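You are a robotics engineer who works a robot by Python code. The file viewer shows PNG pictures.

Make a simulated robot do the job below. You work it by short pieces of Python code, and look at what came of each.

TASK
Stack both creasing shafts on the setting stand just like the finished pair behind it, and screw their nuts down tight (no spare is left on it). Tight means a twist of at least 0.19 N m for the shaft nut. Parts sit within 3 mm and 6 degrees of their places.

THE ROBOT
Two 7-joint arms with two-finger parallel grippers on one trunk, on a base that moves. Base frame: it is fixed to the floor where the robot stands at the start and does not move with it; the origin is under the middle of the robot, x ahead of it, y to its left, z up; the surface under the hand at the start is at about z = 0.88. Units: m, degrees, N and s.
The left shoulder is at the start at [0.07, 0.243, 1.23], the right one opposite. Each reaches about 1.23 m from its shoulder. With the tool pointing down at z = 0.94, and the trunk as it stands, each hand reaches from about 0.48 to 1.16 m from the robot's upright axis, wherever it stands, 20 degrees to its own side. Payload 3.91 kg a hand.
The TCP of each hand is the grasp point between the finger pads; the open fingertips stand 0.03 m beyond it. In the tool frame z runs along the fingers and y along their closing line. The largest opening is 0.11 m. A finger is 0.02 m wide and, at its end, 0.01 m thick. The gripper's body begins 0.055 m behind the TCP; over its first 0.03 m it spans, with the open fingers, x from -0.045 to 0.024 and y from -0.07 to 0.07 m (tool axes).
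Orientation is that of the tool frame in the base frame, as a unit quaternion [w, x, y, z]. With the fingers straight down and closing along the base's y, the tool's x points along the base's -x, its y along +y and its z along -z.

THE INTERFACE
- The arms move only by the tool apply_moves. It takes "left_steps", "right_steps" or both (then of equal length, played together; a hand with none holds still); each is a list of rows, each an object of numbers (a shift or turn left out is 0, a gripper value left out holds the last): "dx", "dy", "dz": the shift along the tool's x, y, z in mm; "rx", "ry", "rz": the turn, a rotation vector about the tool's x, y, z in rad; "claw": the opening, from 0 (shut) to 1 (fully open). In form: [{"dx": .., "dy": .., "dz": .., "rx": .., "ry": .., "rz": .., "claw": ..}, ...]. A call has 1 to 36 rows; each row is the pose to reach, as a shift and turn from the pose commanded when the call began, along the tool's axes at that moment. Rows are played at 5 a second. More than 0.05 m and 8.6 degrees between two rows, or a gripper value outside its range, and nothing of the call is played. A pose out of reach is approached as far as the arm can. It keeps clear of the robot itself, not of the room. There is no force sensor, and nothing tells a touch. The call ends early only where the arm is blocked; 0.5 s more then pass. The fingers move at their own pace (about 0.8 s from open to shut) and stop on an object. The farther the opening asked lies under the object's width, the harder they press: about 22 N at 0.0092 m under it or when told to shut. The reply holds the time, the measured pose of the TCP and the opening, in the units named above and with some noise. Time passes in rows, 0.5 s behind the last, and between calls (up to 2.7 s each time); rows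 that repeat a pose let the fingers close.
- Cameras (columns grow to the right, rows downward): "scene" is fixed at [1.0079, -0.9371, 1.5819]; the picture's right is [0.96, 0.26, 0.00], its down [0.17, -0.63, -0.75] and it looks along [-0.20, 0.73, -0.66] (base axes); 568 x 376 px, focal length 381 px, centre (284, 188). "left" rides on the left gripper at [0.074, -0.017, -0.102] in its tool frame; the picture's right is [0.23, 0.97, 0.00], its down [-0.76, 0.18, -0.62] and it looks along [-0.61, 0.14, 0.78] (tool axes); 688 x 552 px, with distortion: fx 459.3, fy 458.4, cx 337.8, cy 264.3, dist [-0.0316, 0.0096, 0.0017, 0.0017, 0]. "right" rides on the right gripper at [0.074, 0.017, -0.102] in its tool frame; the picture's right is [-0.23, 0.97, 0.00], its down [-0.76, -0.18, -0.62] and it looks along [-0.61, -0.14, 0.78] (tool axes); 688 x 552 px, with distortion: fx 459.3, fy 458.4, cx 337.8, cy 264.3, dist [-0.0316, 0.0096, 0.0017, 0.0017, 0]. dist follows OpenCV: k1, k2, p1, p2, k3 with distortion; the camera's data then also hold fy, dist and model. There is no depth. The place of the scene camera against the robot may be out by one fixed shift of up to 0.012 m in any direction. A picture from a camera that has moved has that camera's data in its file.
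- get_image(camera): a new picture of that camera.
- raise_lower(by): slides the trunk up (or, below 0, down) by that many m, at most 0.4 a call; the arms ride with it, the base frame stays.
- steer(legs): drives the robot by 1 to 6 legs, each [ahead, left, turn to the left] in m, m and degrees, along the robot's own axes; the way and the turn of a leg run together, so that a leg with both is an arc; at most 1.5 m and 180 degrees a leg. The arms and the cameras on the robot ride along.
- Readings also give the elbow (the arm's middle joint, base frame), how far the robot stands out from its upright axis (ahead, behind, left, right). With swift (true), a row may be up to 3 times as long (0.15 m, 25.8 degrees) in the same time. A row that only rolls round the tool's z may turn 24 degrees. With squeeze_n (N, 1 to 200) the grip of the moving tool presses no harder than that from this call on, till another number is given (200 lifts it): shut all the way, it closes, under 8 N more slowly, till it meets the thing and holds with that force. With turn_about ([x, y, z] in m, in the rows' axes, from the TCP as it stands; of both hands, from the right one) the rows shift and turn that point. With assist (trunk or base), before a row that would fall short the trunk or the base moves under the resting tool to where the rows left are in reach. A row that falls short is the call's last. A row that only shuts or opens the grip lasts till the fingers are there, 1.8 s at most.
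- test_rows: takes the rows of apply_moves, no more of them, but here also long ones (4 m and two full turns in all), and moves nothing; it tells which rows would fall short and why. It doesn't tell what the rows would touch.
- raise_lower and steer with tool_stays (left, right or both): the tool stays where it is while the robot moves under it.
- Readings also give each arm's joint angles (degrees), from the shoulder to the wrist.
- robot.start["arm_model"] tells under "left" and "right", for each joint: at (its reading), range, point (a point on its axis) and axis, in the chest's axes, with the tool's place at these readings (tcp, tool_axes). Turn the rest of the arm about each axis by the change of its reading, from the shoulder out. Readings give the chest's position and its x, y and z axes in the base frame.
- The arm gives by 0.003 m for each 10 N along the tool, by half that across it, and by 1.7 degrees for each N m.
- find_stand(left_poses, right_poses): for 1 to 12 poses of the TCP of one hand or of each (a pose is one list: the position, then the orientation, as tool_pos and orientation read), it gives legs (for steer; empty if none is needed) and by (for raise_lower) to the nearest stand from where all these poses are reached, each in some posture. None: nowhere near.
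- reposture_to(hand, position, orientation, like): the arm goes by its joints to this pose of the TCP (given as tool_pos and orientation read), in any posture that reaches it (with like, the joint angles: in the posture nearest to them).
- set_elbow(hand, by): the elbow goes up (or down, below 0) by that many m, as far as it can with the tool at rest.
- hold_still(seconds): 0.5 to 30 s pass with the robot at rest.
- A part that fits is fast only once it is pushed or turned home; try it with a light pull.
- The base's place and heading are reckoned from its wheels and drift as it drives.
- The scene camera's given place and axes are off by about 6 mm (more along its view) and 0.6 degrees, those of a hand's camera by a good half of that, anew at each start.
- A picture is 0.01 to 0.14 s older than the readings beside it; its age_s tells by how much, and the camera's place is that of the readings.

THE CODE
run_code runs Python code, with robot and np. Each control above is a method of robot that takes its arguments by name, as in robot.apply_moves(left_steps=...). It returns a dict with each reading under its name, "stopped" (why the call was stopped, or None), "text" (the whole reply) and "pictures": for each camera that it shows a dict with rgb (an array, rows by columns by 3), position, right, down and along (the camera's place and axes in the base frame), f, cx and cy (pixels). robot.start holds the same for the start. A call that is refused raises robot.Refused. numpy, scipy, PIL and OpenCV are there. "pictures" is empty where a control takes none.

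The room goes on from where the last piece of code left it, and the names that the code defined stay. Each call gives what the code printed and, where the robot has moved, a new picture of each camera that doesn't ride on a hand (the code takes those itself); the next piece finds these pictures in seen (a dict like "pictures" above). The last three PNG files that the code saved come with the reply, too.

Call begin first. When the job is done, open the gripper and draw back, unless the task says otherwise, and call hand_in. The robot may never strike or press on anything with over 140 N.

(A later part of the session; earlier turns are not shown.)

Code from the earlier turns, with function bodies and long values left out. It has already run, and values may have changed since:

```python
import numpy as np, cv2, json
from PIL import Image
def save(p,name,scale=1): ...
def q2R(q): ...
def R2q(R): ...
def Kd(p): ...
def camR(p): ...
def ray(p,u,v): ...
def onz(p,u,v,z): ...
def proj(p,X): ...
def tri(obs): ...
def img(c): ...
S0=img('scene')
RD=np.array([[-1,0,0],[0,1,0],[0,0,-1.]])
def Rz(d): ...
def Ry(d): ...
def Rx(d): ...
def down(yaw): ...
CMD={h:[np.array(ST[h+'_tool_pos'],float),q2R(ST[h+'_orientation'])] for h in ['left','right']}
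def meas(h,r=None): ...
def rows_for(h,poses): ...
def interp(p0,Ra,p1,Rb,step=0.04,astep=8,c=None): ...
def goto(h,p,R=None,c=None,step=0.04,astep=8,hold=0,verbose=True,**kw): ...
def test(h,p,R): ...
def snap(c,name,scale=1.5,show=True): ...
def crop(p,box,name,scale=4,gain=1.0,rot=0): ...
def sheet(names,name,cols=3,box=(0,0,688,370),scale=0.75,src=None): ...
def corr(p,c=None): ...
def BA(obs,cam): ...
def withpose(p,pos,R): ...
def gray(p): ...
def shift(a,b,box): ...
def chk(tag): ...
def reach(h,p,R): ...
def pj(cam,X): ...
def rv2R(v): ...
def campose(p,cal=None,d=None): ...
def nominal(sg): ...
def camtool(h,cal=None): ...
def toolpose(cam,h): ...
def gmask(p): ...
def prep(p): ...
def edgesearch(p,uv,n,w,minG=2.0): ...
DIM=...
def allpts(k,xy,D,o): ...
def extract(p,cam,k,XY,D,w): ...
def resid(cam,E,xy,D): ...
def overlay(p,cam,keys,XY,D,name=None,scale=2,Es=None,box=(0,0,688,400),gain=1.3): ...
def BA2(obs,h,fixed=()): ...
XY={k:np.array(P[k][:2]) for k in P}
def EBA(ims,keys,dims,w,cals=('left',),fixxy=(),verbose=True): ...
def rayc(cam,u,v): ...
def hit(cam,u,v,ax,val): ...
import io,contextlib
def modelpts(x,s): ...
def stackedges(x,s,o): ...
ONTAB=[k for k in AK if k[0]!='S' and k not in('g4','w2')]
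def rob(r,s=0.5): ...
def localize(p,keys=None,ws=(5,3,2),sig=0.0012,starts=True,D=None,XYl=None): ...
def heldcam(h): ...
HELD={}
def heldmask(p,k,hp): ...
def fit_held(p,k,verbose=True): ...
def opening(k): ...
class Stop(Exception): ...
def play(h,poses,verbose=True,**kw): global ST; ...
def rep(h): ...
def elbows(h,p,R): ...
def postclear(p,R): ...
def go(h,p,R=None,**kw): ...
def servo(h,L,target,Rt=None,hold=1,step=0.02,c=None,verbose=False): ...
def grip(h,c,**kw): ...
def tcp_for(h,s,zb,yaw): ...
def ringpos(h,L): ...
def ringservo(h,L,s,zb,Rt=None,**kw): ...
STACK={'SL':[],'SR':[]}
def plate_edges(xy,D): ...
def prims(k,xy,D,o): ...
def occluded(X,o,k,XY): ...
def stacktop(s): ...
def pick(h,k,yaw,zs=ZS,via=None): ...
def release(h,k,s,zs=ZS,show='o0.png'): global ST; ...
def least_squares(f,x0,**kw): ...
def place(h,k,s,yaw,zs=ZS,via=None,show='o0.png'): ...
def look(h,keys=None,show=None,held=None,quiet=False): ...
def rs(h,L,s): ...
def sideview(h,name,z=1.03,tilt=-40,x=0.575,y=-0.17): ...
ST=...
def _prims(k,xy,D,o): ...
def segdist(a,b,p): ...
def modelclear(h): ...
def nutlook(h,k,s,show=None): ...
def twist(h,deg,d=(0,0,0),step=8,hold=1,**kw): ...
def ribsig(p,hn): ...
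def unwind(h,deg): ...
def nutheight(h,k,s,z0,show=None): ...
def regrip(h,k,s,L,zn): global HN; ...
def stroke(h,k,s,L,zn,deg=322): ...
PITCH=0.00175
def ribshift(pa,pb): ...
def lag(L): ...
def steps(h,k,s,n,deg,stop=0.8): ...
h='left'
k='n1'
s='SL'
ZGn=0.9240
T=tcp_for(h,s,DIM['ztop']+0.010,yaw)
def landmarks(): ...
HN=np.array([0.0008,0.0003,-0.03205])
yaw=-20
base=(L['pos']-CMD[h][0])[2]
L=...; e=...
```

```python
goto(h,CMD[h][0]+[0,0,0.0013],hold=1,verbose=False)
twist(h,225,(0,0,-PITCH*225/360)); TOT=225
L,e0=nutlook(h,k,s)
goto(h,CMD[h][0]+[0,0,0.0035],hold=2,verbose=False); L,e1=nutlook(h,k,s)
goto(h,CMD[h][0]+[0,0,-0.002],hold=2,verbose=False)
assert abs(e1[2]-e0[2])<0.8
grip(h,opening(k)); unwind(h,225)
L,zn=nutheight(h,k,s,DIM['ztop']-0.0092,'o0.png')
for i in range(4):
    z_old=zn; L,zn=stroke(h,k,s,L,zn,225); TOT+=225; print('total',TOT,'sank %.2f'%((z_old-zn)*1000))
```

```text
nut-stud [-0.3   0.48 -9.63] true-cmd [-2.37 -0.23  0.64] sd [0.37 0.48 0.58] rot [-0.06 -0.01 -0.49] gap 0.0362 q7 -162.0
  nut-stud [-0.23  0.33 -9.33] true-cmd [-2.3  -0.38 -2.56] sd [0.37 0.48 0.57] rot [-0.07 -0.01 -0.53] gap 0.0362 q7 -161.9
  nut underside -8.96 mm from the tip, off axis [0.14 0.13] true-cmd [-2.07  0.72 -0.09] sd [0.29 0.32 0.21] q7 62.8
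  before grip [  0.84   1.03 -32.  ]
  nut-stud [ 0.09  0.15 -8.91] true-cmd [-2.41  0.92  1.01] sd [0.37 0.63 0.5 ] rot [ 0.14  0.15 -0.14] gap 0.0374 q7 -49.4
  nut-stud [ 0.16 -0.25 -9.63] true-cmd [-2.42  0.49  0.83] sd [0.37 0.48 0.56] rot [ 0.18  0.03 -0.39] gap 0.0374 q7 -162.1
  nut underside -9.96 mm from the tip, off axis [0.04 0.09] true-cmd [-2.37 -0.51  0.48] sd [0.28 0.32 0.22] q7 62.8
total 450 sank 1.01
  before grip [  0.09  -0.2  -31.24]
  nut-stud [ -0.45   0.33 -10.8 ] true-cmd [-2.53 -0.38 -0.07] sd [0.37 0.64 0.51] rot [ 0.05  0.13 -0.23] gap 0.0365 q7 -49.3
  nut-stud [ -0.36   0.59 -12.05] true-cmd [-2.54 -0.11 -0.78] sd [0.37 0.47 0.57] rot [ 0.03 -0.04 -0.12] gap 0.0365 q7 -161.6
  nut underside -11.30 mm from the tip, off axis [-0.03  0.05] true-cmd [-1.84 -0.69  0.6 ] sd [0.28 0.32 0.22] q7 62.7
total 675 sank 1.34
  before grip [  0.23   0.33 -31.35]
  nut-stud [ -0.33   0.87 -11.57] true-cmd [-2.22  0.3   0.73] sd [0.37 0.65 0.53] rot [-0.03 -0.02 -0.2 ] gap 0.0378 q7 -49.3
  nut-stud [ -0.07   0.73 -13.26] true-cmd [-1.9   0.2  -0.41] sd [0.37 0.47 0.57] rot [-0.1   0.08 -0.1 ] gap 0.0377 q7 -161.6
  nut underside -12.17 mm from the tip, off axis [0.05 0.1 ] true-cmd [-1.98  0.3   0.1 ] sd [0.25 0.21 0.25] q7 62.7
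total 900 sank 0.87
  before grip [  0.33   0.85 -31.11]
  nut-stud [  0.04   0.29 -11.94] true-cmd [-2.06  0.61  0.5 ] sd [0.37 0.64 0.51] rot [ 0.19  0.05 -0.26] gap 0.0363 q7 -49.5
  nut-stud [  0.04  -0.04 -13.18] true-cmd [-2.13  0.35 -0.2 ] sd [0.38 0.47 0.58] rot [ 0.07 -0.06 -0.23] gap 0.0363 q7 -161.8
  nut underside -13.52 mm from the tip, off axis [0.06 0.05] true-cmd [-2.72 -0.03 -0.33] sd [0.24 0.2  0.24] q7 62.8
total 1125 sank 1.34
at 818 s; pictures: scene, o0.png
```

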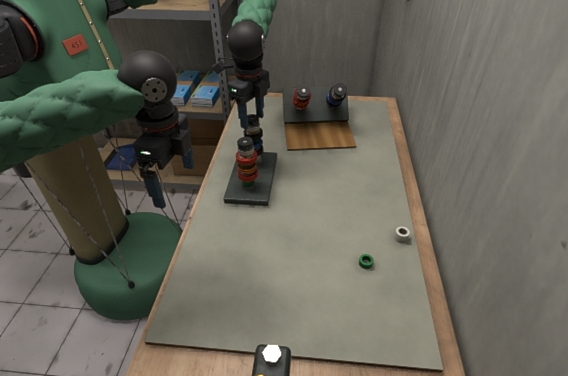

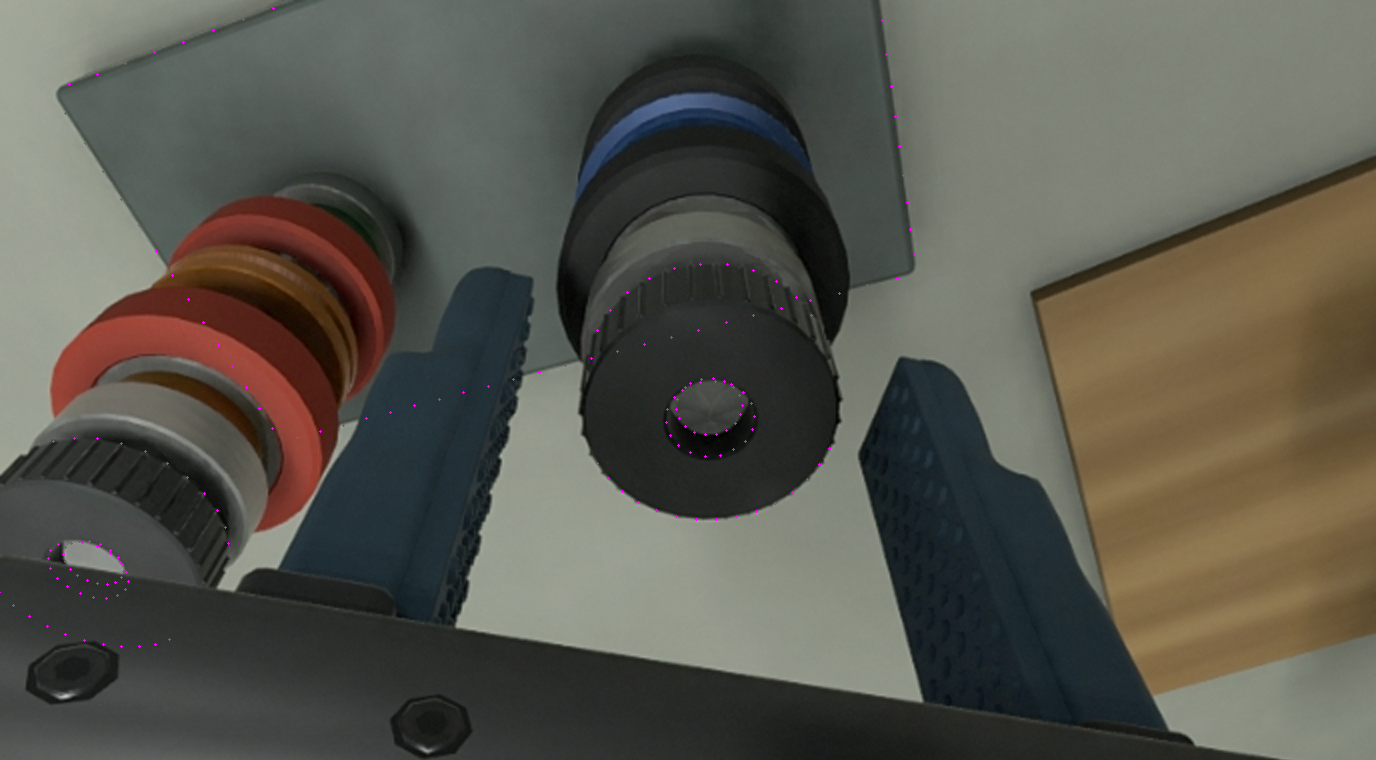

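```python
L,zn=stroke(h,k,s,L,zn,200); TOT+=200; print(TOT)
def steps(h,k,s,n,deg,stop=0.8):
    global TOT
    with contextlib.redirect_stdout(io.StringIO()): L,e=nutlook(h,k,s)
    print('    start lag %.2f'%lag(L))
    for i in range(n):
        twist(h,deg,(0,0,-PITCH*deg/360),hold=2); TOT+=deg
        with contextlib.redirect_stdout(io.StringIO()): L2,e=nutlook(h,k,s)
        print('    total',TOT,'lag %.2f'%lag(L2),'ribs',ribshift(L['p'],L2['p']),'gap',ST[h+'_finger_gap'],'e',np.round(e,1),'q7',ST[h+'_joint angles'][6]); L=L2
        if lag(L)>stop: break
    return L
regrip(h,k,s,L,zn); T0=TOT
L=steps(h,k,s,14,15,stop=0.35)
```

```text
before grip [  0.04   0.43 -31.69]
  nut-stud [ -0.11   0.18 -13.05] true-cmd [-2.62  0.08  0.81] sd [0.36 0.73 0.46] rot [ 0.11  0.06 -0.28] gap 0.0372 q7 -36.8
  nut-stud [ -0.39   0.23 -14.6 ] true-cmd [-3.03  0.12 -0.25] sd [0.62 0.47 1.06] rot [ 0.13 -0.19 -0.23] gap 0.0372 q7 -136.6
  nut underside -14.38 mm from the tip, off axis [ 0.1 -0. ] true-cmd [-2.82  0.31  0.07] sd [0.22 0.21 0.22] q7 62.9
1325
  before grip [  0.73   1.17 -31.43]
    start lag -0.02
    total 1340 lag -0.13 ribs (0.17, 0.63) gap 0.037 e [  0.8  -0.6 -14.1] q7 48.0
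    total 1355 lag -0.10 ribs (-0.01, 0.86) gap 0.037 e [  0.4  -1.  -14.9] q7 33.0
    total 1370 lag 0.03 ribs (0.22, 0.87) gap 0.037 e [  1.   -1.1 -14.6] q7 18.3
    total 1385 lag -0.15 ribs (2.26, 0.61) gap 0.0365 e [  0.5  -1.4 -14.3] q7 3.0
    total 1400 lag -0.21 ribs (0.17, 0.82) gap 0.0365 e [ -0.   -1.4 -14.2] q7 -11.9
    total 1415 lag -0.24 ribs (1.52, 0.64) gap 0.0366 e [ -0.6  -1.3 -14.2] q7 -26.8
    total 1430 lag -0.03 ribs (1.12, 0.8) gap 0.0366 e [ -0.6  -0.9 -14.1] q7 -41.7
    total 1445 lag 0.35 ribs (0.95, 0.86) gap 0.0364 e [ -0.8  -0.2 -14.3] q7 -56.2
    total 1460 lag 0.58 ribs (3.31, 0.5) gap 0.0375 e [  0.4   0.1 -15.3] q7 -71.2
at 839 s; pictures: scene, o0.png
```

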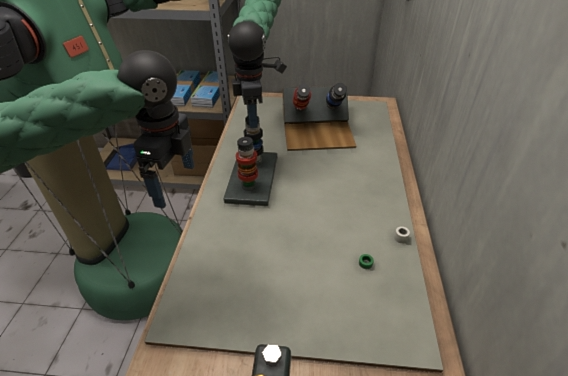

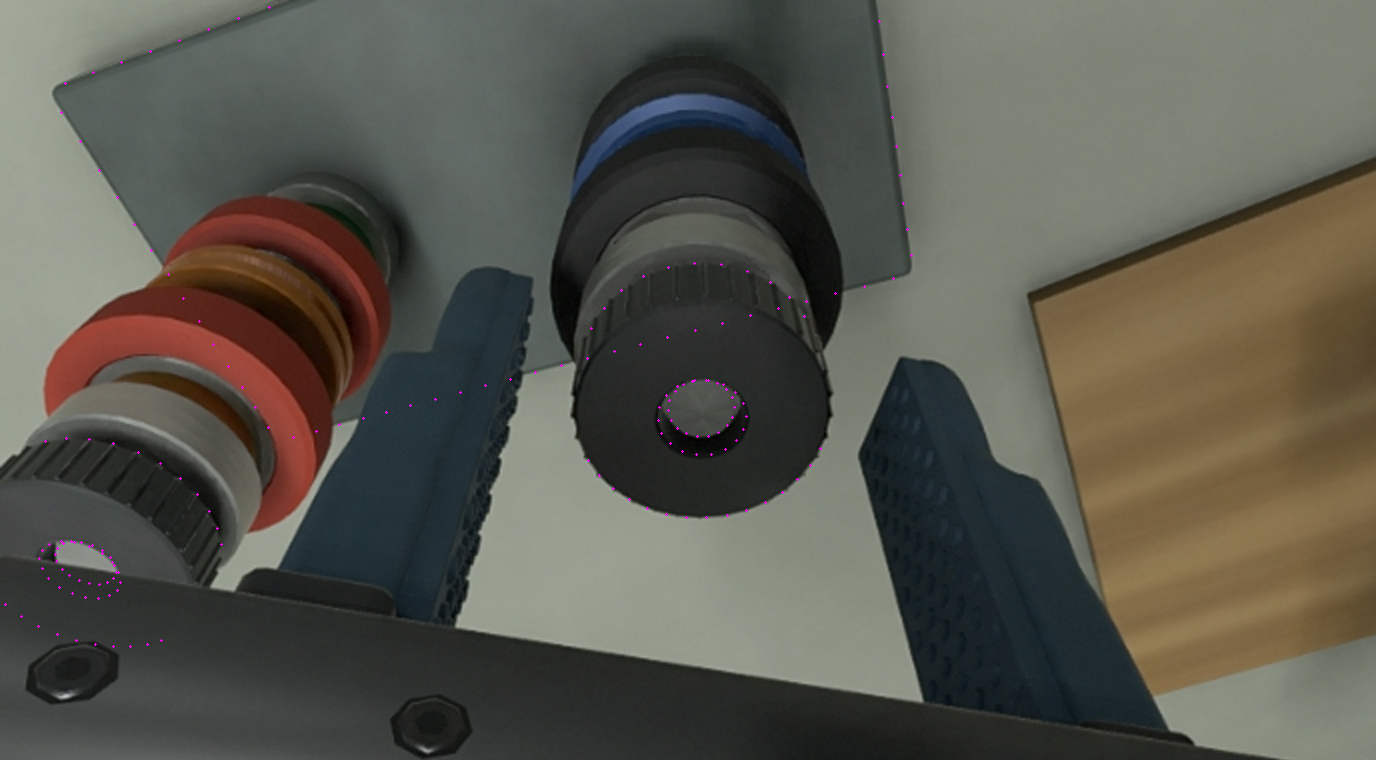

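```python
def yawof(L): return float(np.degrees(np.arctan2((L['R']@RD)[1,0],(L['R']@RD)[0,0])))
def tighten(h,k,s,L,zn,n=5,deg=1.5):
    global ST
    regrip(h,k,s,L,zn)
    L=steps(h,k,s,n,deg,stop=5); q7=ST[h+'_joint angles'][6]
    grip(h,opening(k)); ST=robot.hold_still(seconds=0.6)
    L2,zn=nutheight(h,k,s,zn,'o0.png')
    back=yawof(L)-yawof(L2); print('  spring-back %.2f deg -> %.2f N m'%(back,back/1.7),'joint 7:',q7,ST[h+'_joint angles'][6])
    unwind(h,n*deg)
    return nutheight(h,k,s,zn)
grip(h,opening(k)); unwind(h,TOT-T0)
L,zn=nutheight(h,k,s,DIM['ztop']-0.015,'o0.png')
L,zn=tighten(h,k,s,L,zn,6,1.5)
L,zn=tighten(h,k,s,L,zn,3,1.5)
```

```text
nut underside -14.87 mm from the tip, off axis [0.06 0.04] true-cmd [-1.51 -0.51 -0.63] sd [0.23 0.18 0.24] q7 62.5
  before grip [  0.19  -0.07 -31.62]
    start lag -0.24
    total 1461.5 lag 0.51 ribs (0.81, 0.85) gap 0.0363 e [  0.2   0.2 -15.5] q7 61.9
    total 1463.0 lag 0.84 ribs (1.23, 0.37) gap 0.0365 e [ -0.7   0.1 -15.2] q7 60.7
    total 1464.5 lag 0.70 ribs (2.13, 0.27) gap 0.0366 e [ -0.8   0.2 -15.3] q7 59.1
    total 1466.0 lag 1.03 ribs (1.2, 0.64) gap 0.0368 e [ -1.    0.2 -15.2] q7 57.9
    total 1467.5 lag 0.66 ribs (2.12, 0.42) gap 0.0368 e [ -0.9   0.6 -15.2] q7 56.1
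    total 1469.0 lag 0.65 ribs (1.73, 0.64) gap 0.0369 e [ -1.2   0.2 -14.9] q7 54.9
  nut underside -14.72 mm from the tip, off axis [0.05 0.06] true-cmd [-3.24 -0.09  0.41] sd [0.29 0.2  0.36] q7 53.8
  spring-back 1.09 deg -> 0.64 N m joint 7: 54.9 53.8
  nut underside -14.76 mm from the tip, off axis [ 0.04 -0.  ] true-cmd [-3.19 -0.92 -0.1 ] sd [0.3  0.2  0.36] q7 62.7
  before grip [  0.26  -0.58 -31.09]
    start lag -0.51
    total 1470.5 lag 0.73 ribs (0.38, 0.81) gap 0.0361 e [  0.2   0.  -14.2] q7 61.9
    total 1472.0 lag 0.91 ribs (1.1, 0.51) gap 0.0361 e [  0.4  -0.3 -14.1] q7 60.6
    total 1473.5 lag 0.72 ribs (1.87, 0.75) gap 0.0364 e [  0.9  -0.3 -14.2] q7 58.9
  nut underside -14.78 mm from the tip, off axis [ 0.02 -0.  ] true-cmd [-2.15  0.35  0.13] sd [0.28 0.19 0.37] q7 57.8
  spring-back 1.05 deg -> 0.62 N m joint 7: 58.9 57.8
  nut underside -14.91 mm from the tip, off axis [0.11 0.02] true-cmd [-2.28 -0.45 -1.13] sd [0.24 0.19 0.24] q7 62.8
at 856 s; pictures: scene, o0.png
```

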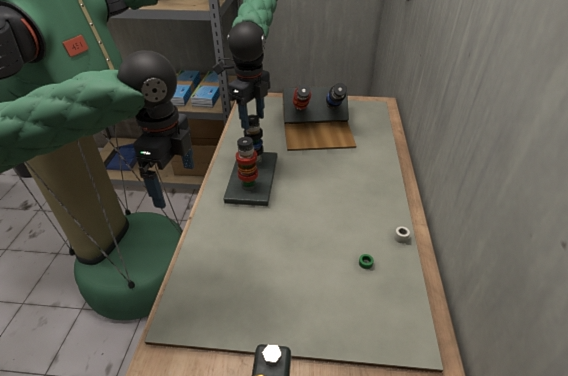

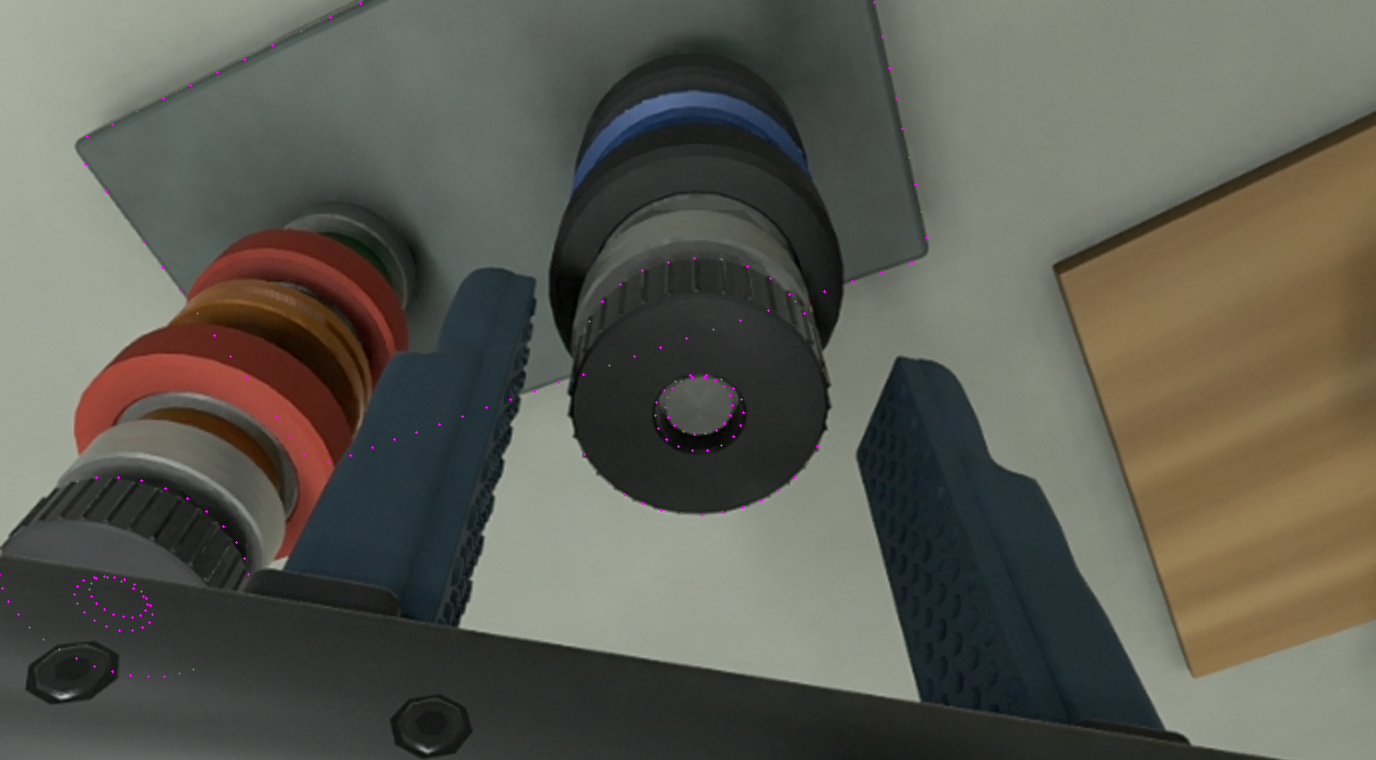

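```python
STACK['SL'].append('n1'); XY['n1']=XY['SL'].copy(); DIM['z0_n1']=DIM['ztop']-0.0149
goto(h,[*CMD[h][0][:2],1.135],step=0.02,verbose=False)
def landmarks(): return ['PL','SL','SR']+ONTAB+['n1']
k='n2';s='SR'
go(h,[*XY[s],1.135],down(20),verbose=False)
goto(h,[*XY[s],1.105],step=0.015,hold=2,verbose=False)
L,zn=nutheight(h,k,s,DIM['ztop']-0.015)
servo(h,L,[*XY[s],zn+0.0335],down(20),step=0.01,hold=2)
L,zn=nutheight(h,k,s,DIM['ztop']-0.015)
L,zn=tighten(h,k,s,L,zn,4,1.5)
goto(h,[*CMD[h][0][:2],1.14],step=0.02,verbose=False)
```

```text
nut underside -14.90 mm from the tip, off axis [-0.12  0.24] true-cmd [-1.39 -1.43 -0.97] sd [0.28 0.36 0.2 ] q7 102.3
  nut underside -15.01 mm from the tip, off axis [-0.05  0.15] true-cmd [-1.08 -0.34 -0.54] sd [0.28 0.34 0.18] q7 102.5
  before grip [  1.15   0.87 -31.65]
    start lag -0.24
    total 1475.0 lag -0.03 ribs (1.33, 0.67) gap 0.0365 e [  0.3   0.1 -15.9] q7 101.1
    total 1476.5 lag 0.22 ribs (1.83, 0.77) gap 0.0362 e [ -0.1  -0.  -15.5] q7 99.9
    total 1478.0 lag 0.44 ribs (1.04, 0.74) gap 0.0365 e [  0.1   0.  -15.6] q7 98.8
    total 1479.5 lag 0.63 ribs (1.15, 0.75) gap 0.0365 e [  0.1   0.1 -15.5] q7 97.5
  nut underside -15.25 mm from the tip, off axis [-0.    0.08] true-cmd [-1.66 -0.14 -0.15] sd [0.27 0.33 0.2 ] q7 96.3
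  spring-back 1.03 deg -> 0.61 N m joint 7: 97.5 96.3
  nut underside -15.12 mm from the tip, off axis [-0.12  0.28] true-cmd [-1.84 -0.24 -0.75] sd [0.27 0.34 0.19] q7 102.4
at 869 s; pictures: scene, o0.png
```

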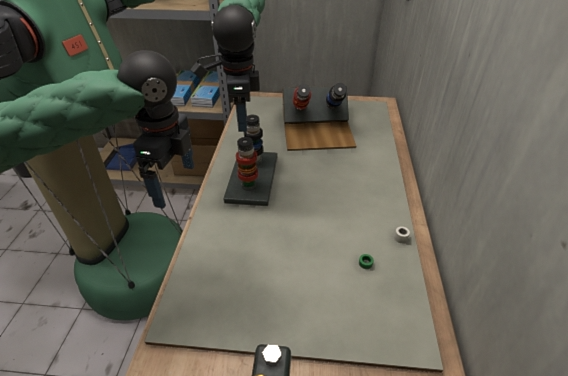

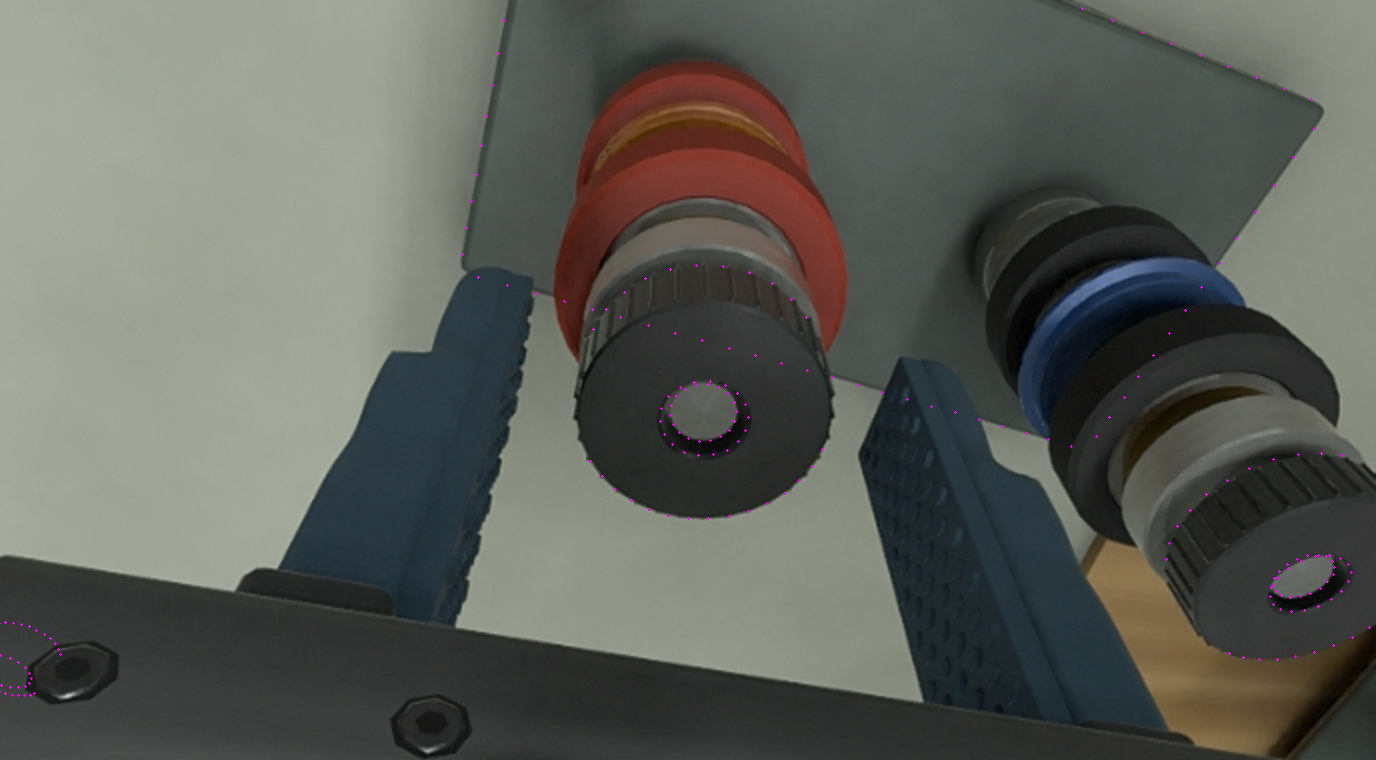

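```python
go('left',[0.60,-0.16,1.14],down(9),c=1.0,verbose=False)
go('left',[0.585,-0.155,1.05],Rz(9)@Ry(-40)@RD,hold=3)
p=snap('left','final',show=False); crop(p,(120,0,600,370),'z1.png',3,1.4,180)
go('left',[0.59,-0.15,1.16],down(9),verbose=False)
go('left',[0.74,0.05,1.22],down(0),c=1.0)
go('right',[0.66,-0.47,1.22],down(0),c=1.0)
S1=img('scene')
a=np.concatenate([S0['rgb'][0:200,100:420],S1['rgb'][0:200,100:420]],1); Image.fromarray(a).resize((1600,500),Image.LANCZOS).save('cmp.png')
```

```text
left t 871.6 pos [ 0.5829 -0.1553  1.0497] err [-2.1 -0.3 -0.3] gap 0.1098 q [114.0, 3.6, -115.5, 122.8, 64.8, -82.1, 132.4] elbow [0.573, 0.2416, 1.4614] out [0.718, 0.27, 0.334, 0.844]
left t 876.1 pos [0.7366 0.0504 1.2216] err [-3.4  0.4  1.6] gap 0.1098 q [111.1, 33.3, -99.1, 104.2, 107.0, -87.7, 69.2] elbow [0.512, 0.5088, 1.4232] out [0.79, 0.27, 0.588, 0.842]
right t 877.2 pos [ 0.6595 -0.4663  1.2193] err [-0.5  3.7 -0.7] gap 0.11 q [87.6, 72.4, -68.8, 112.9, -83.8, 107.3, -138.9] elbow [0.2634, -0.7455, 1.263] out [0.791, 0.27, 0.587, 0.84]
at 877 s; pictures: scene, z1.png, cmp.png
```

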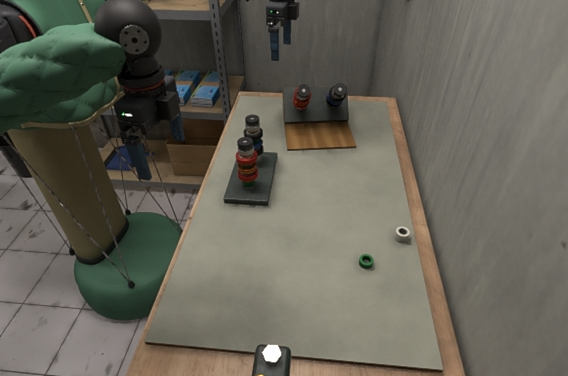

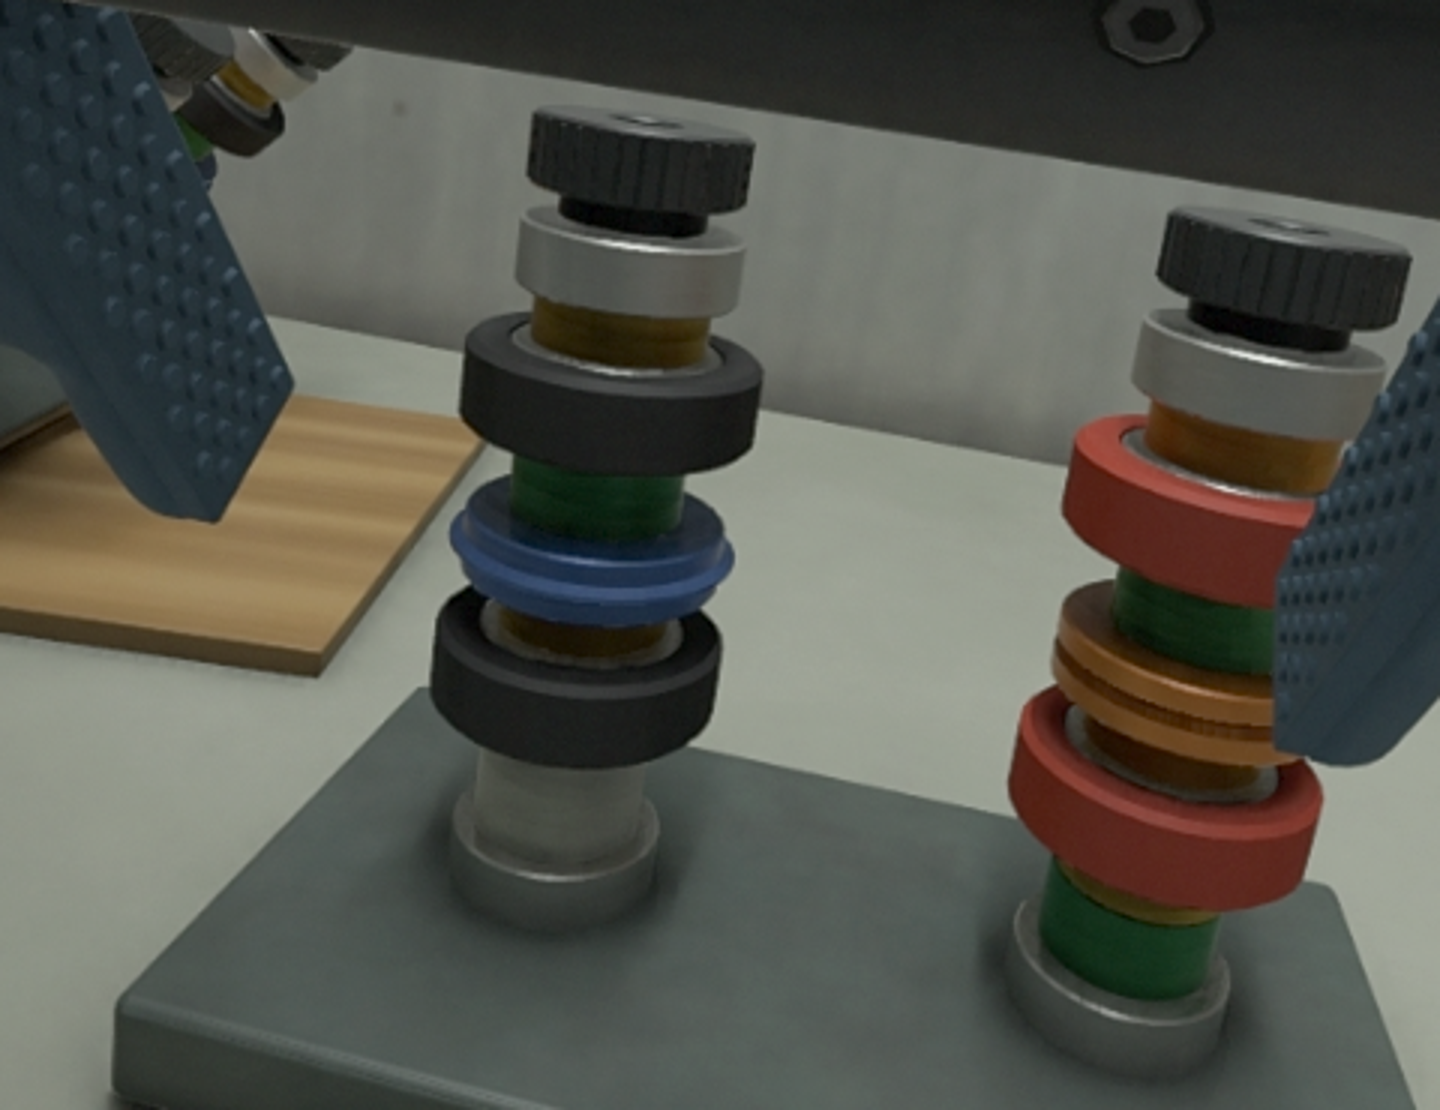

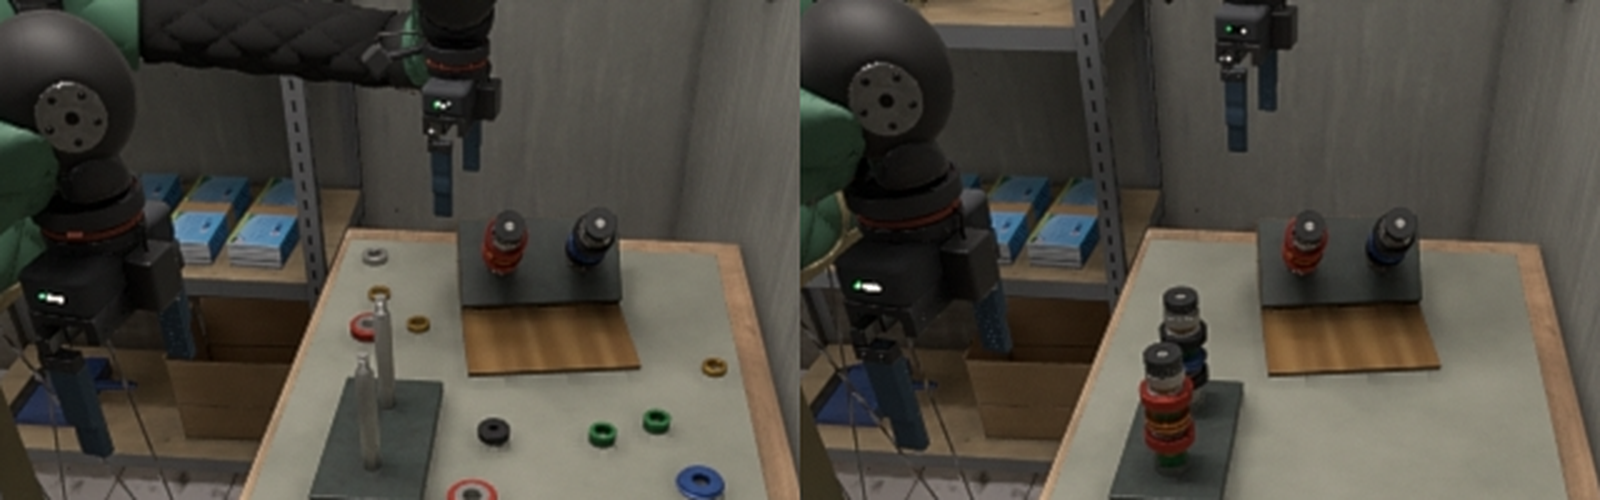

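Request:
hand_in()

```text
Handed in.
```

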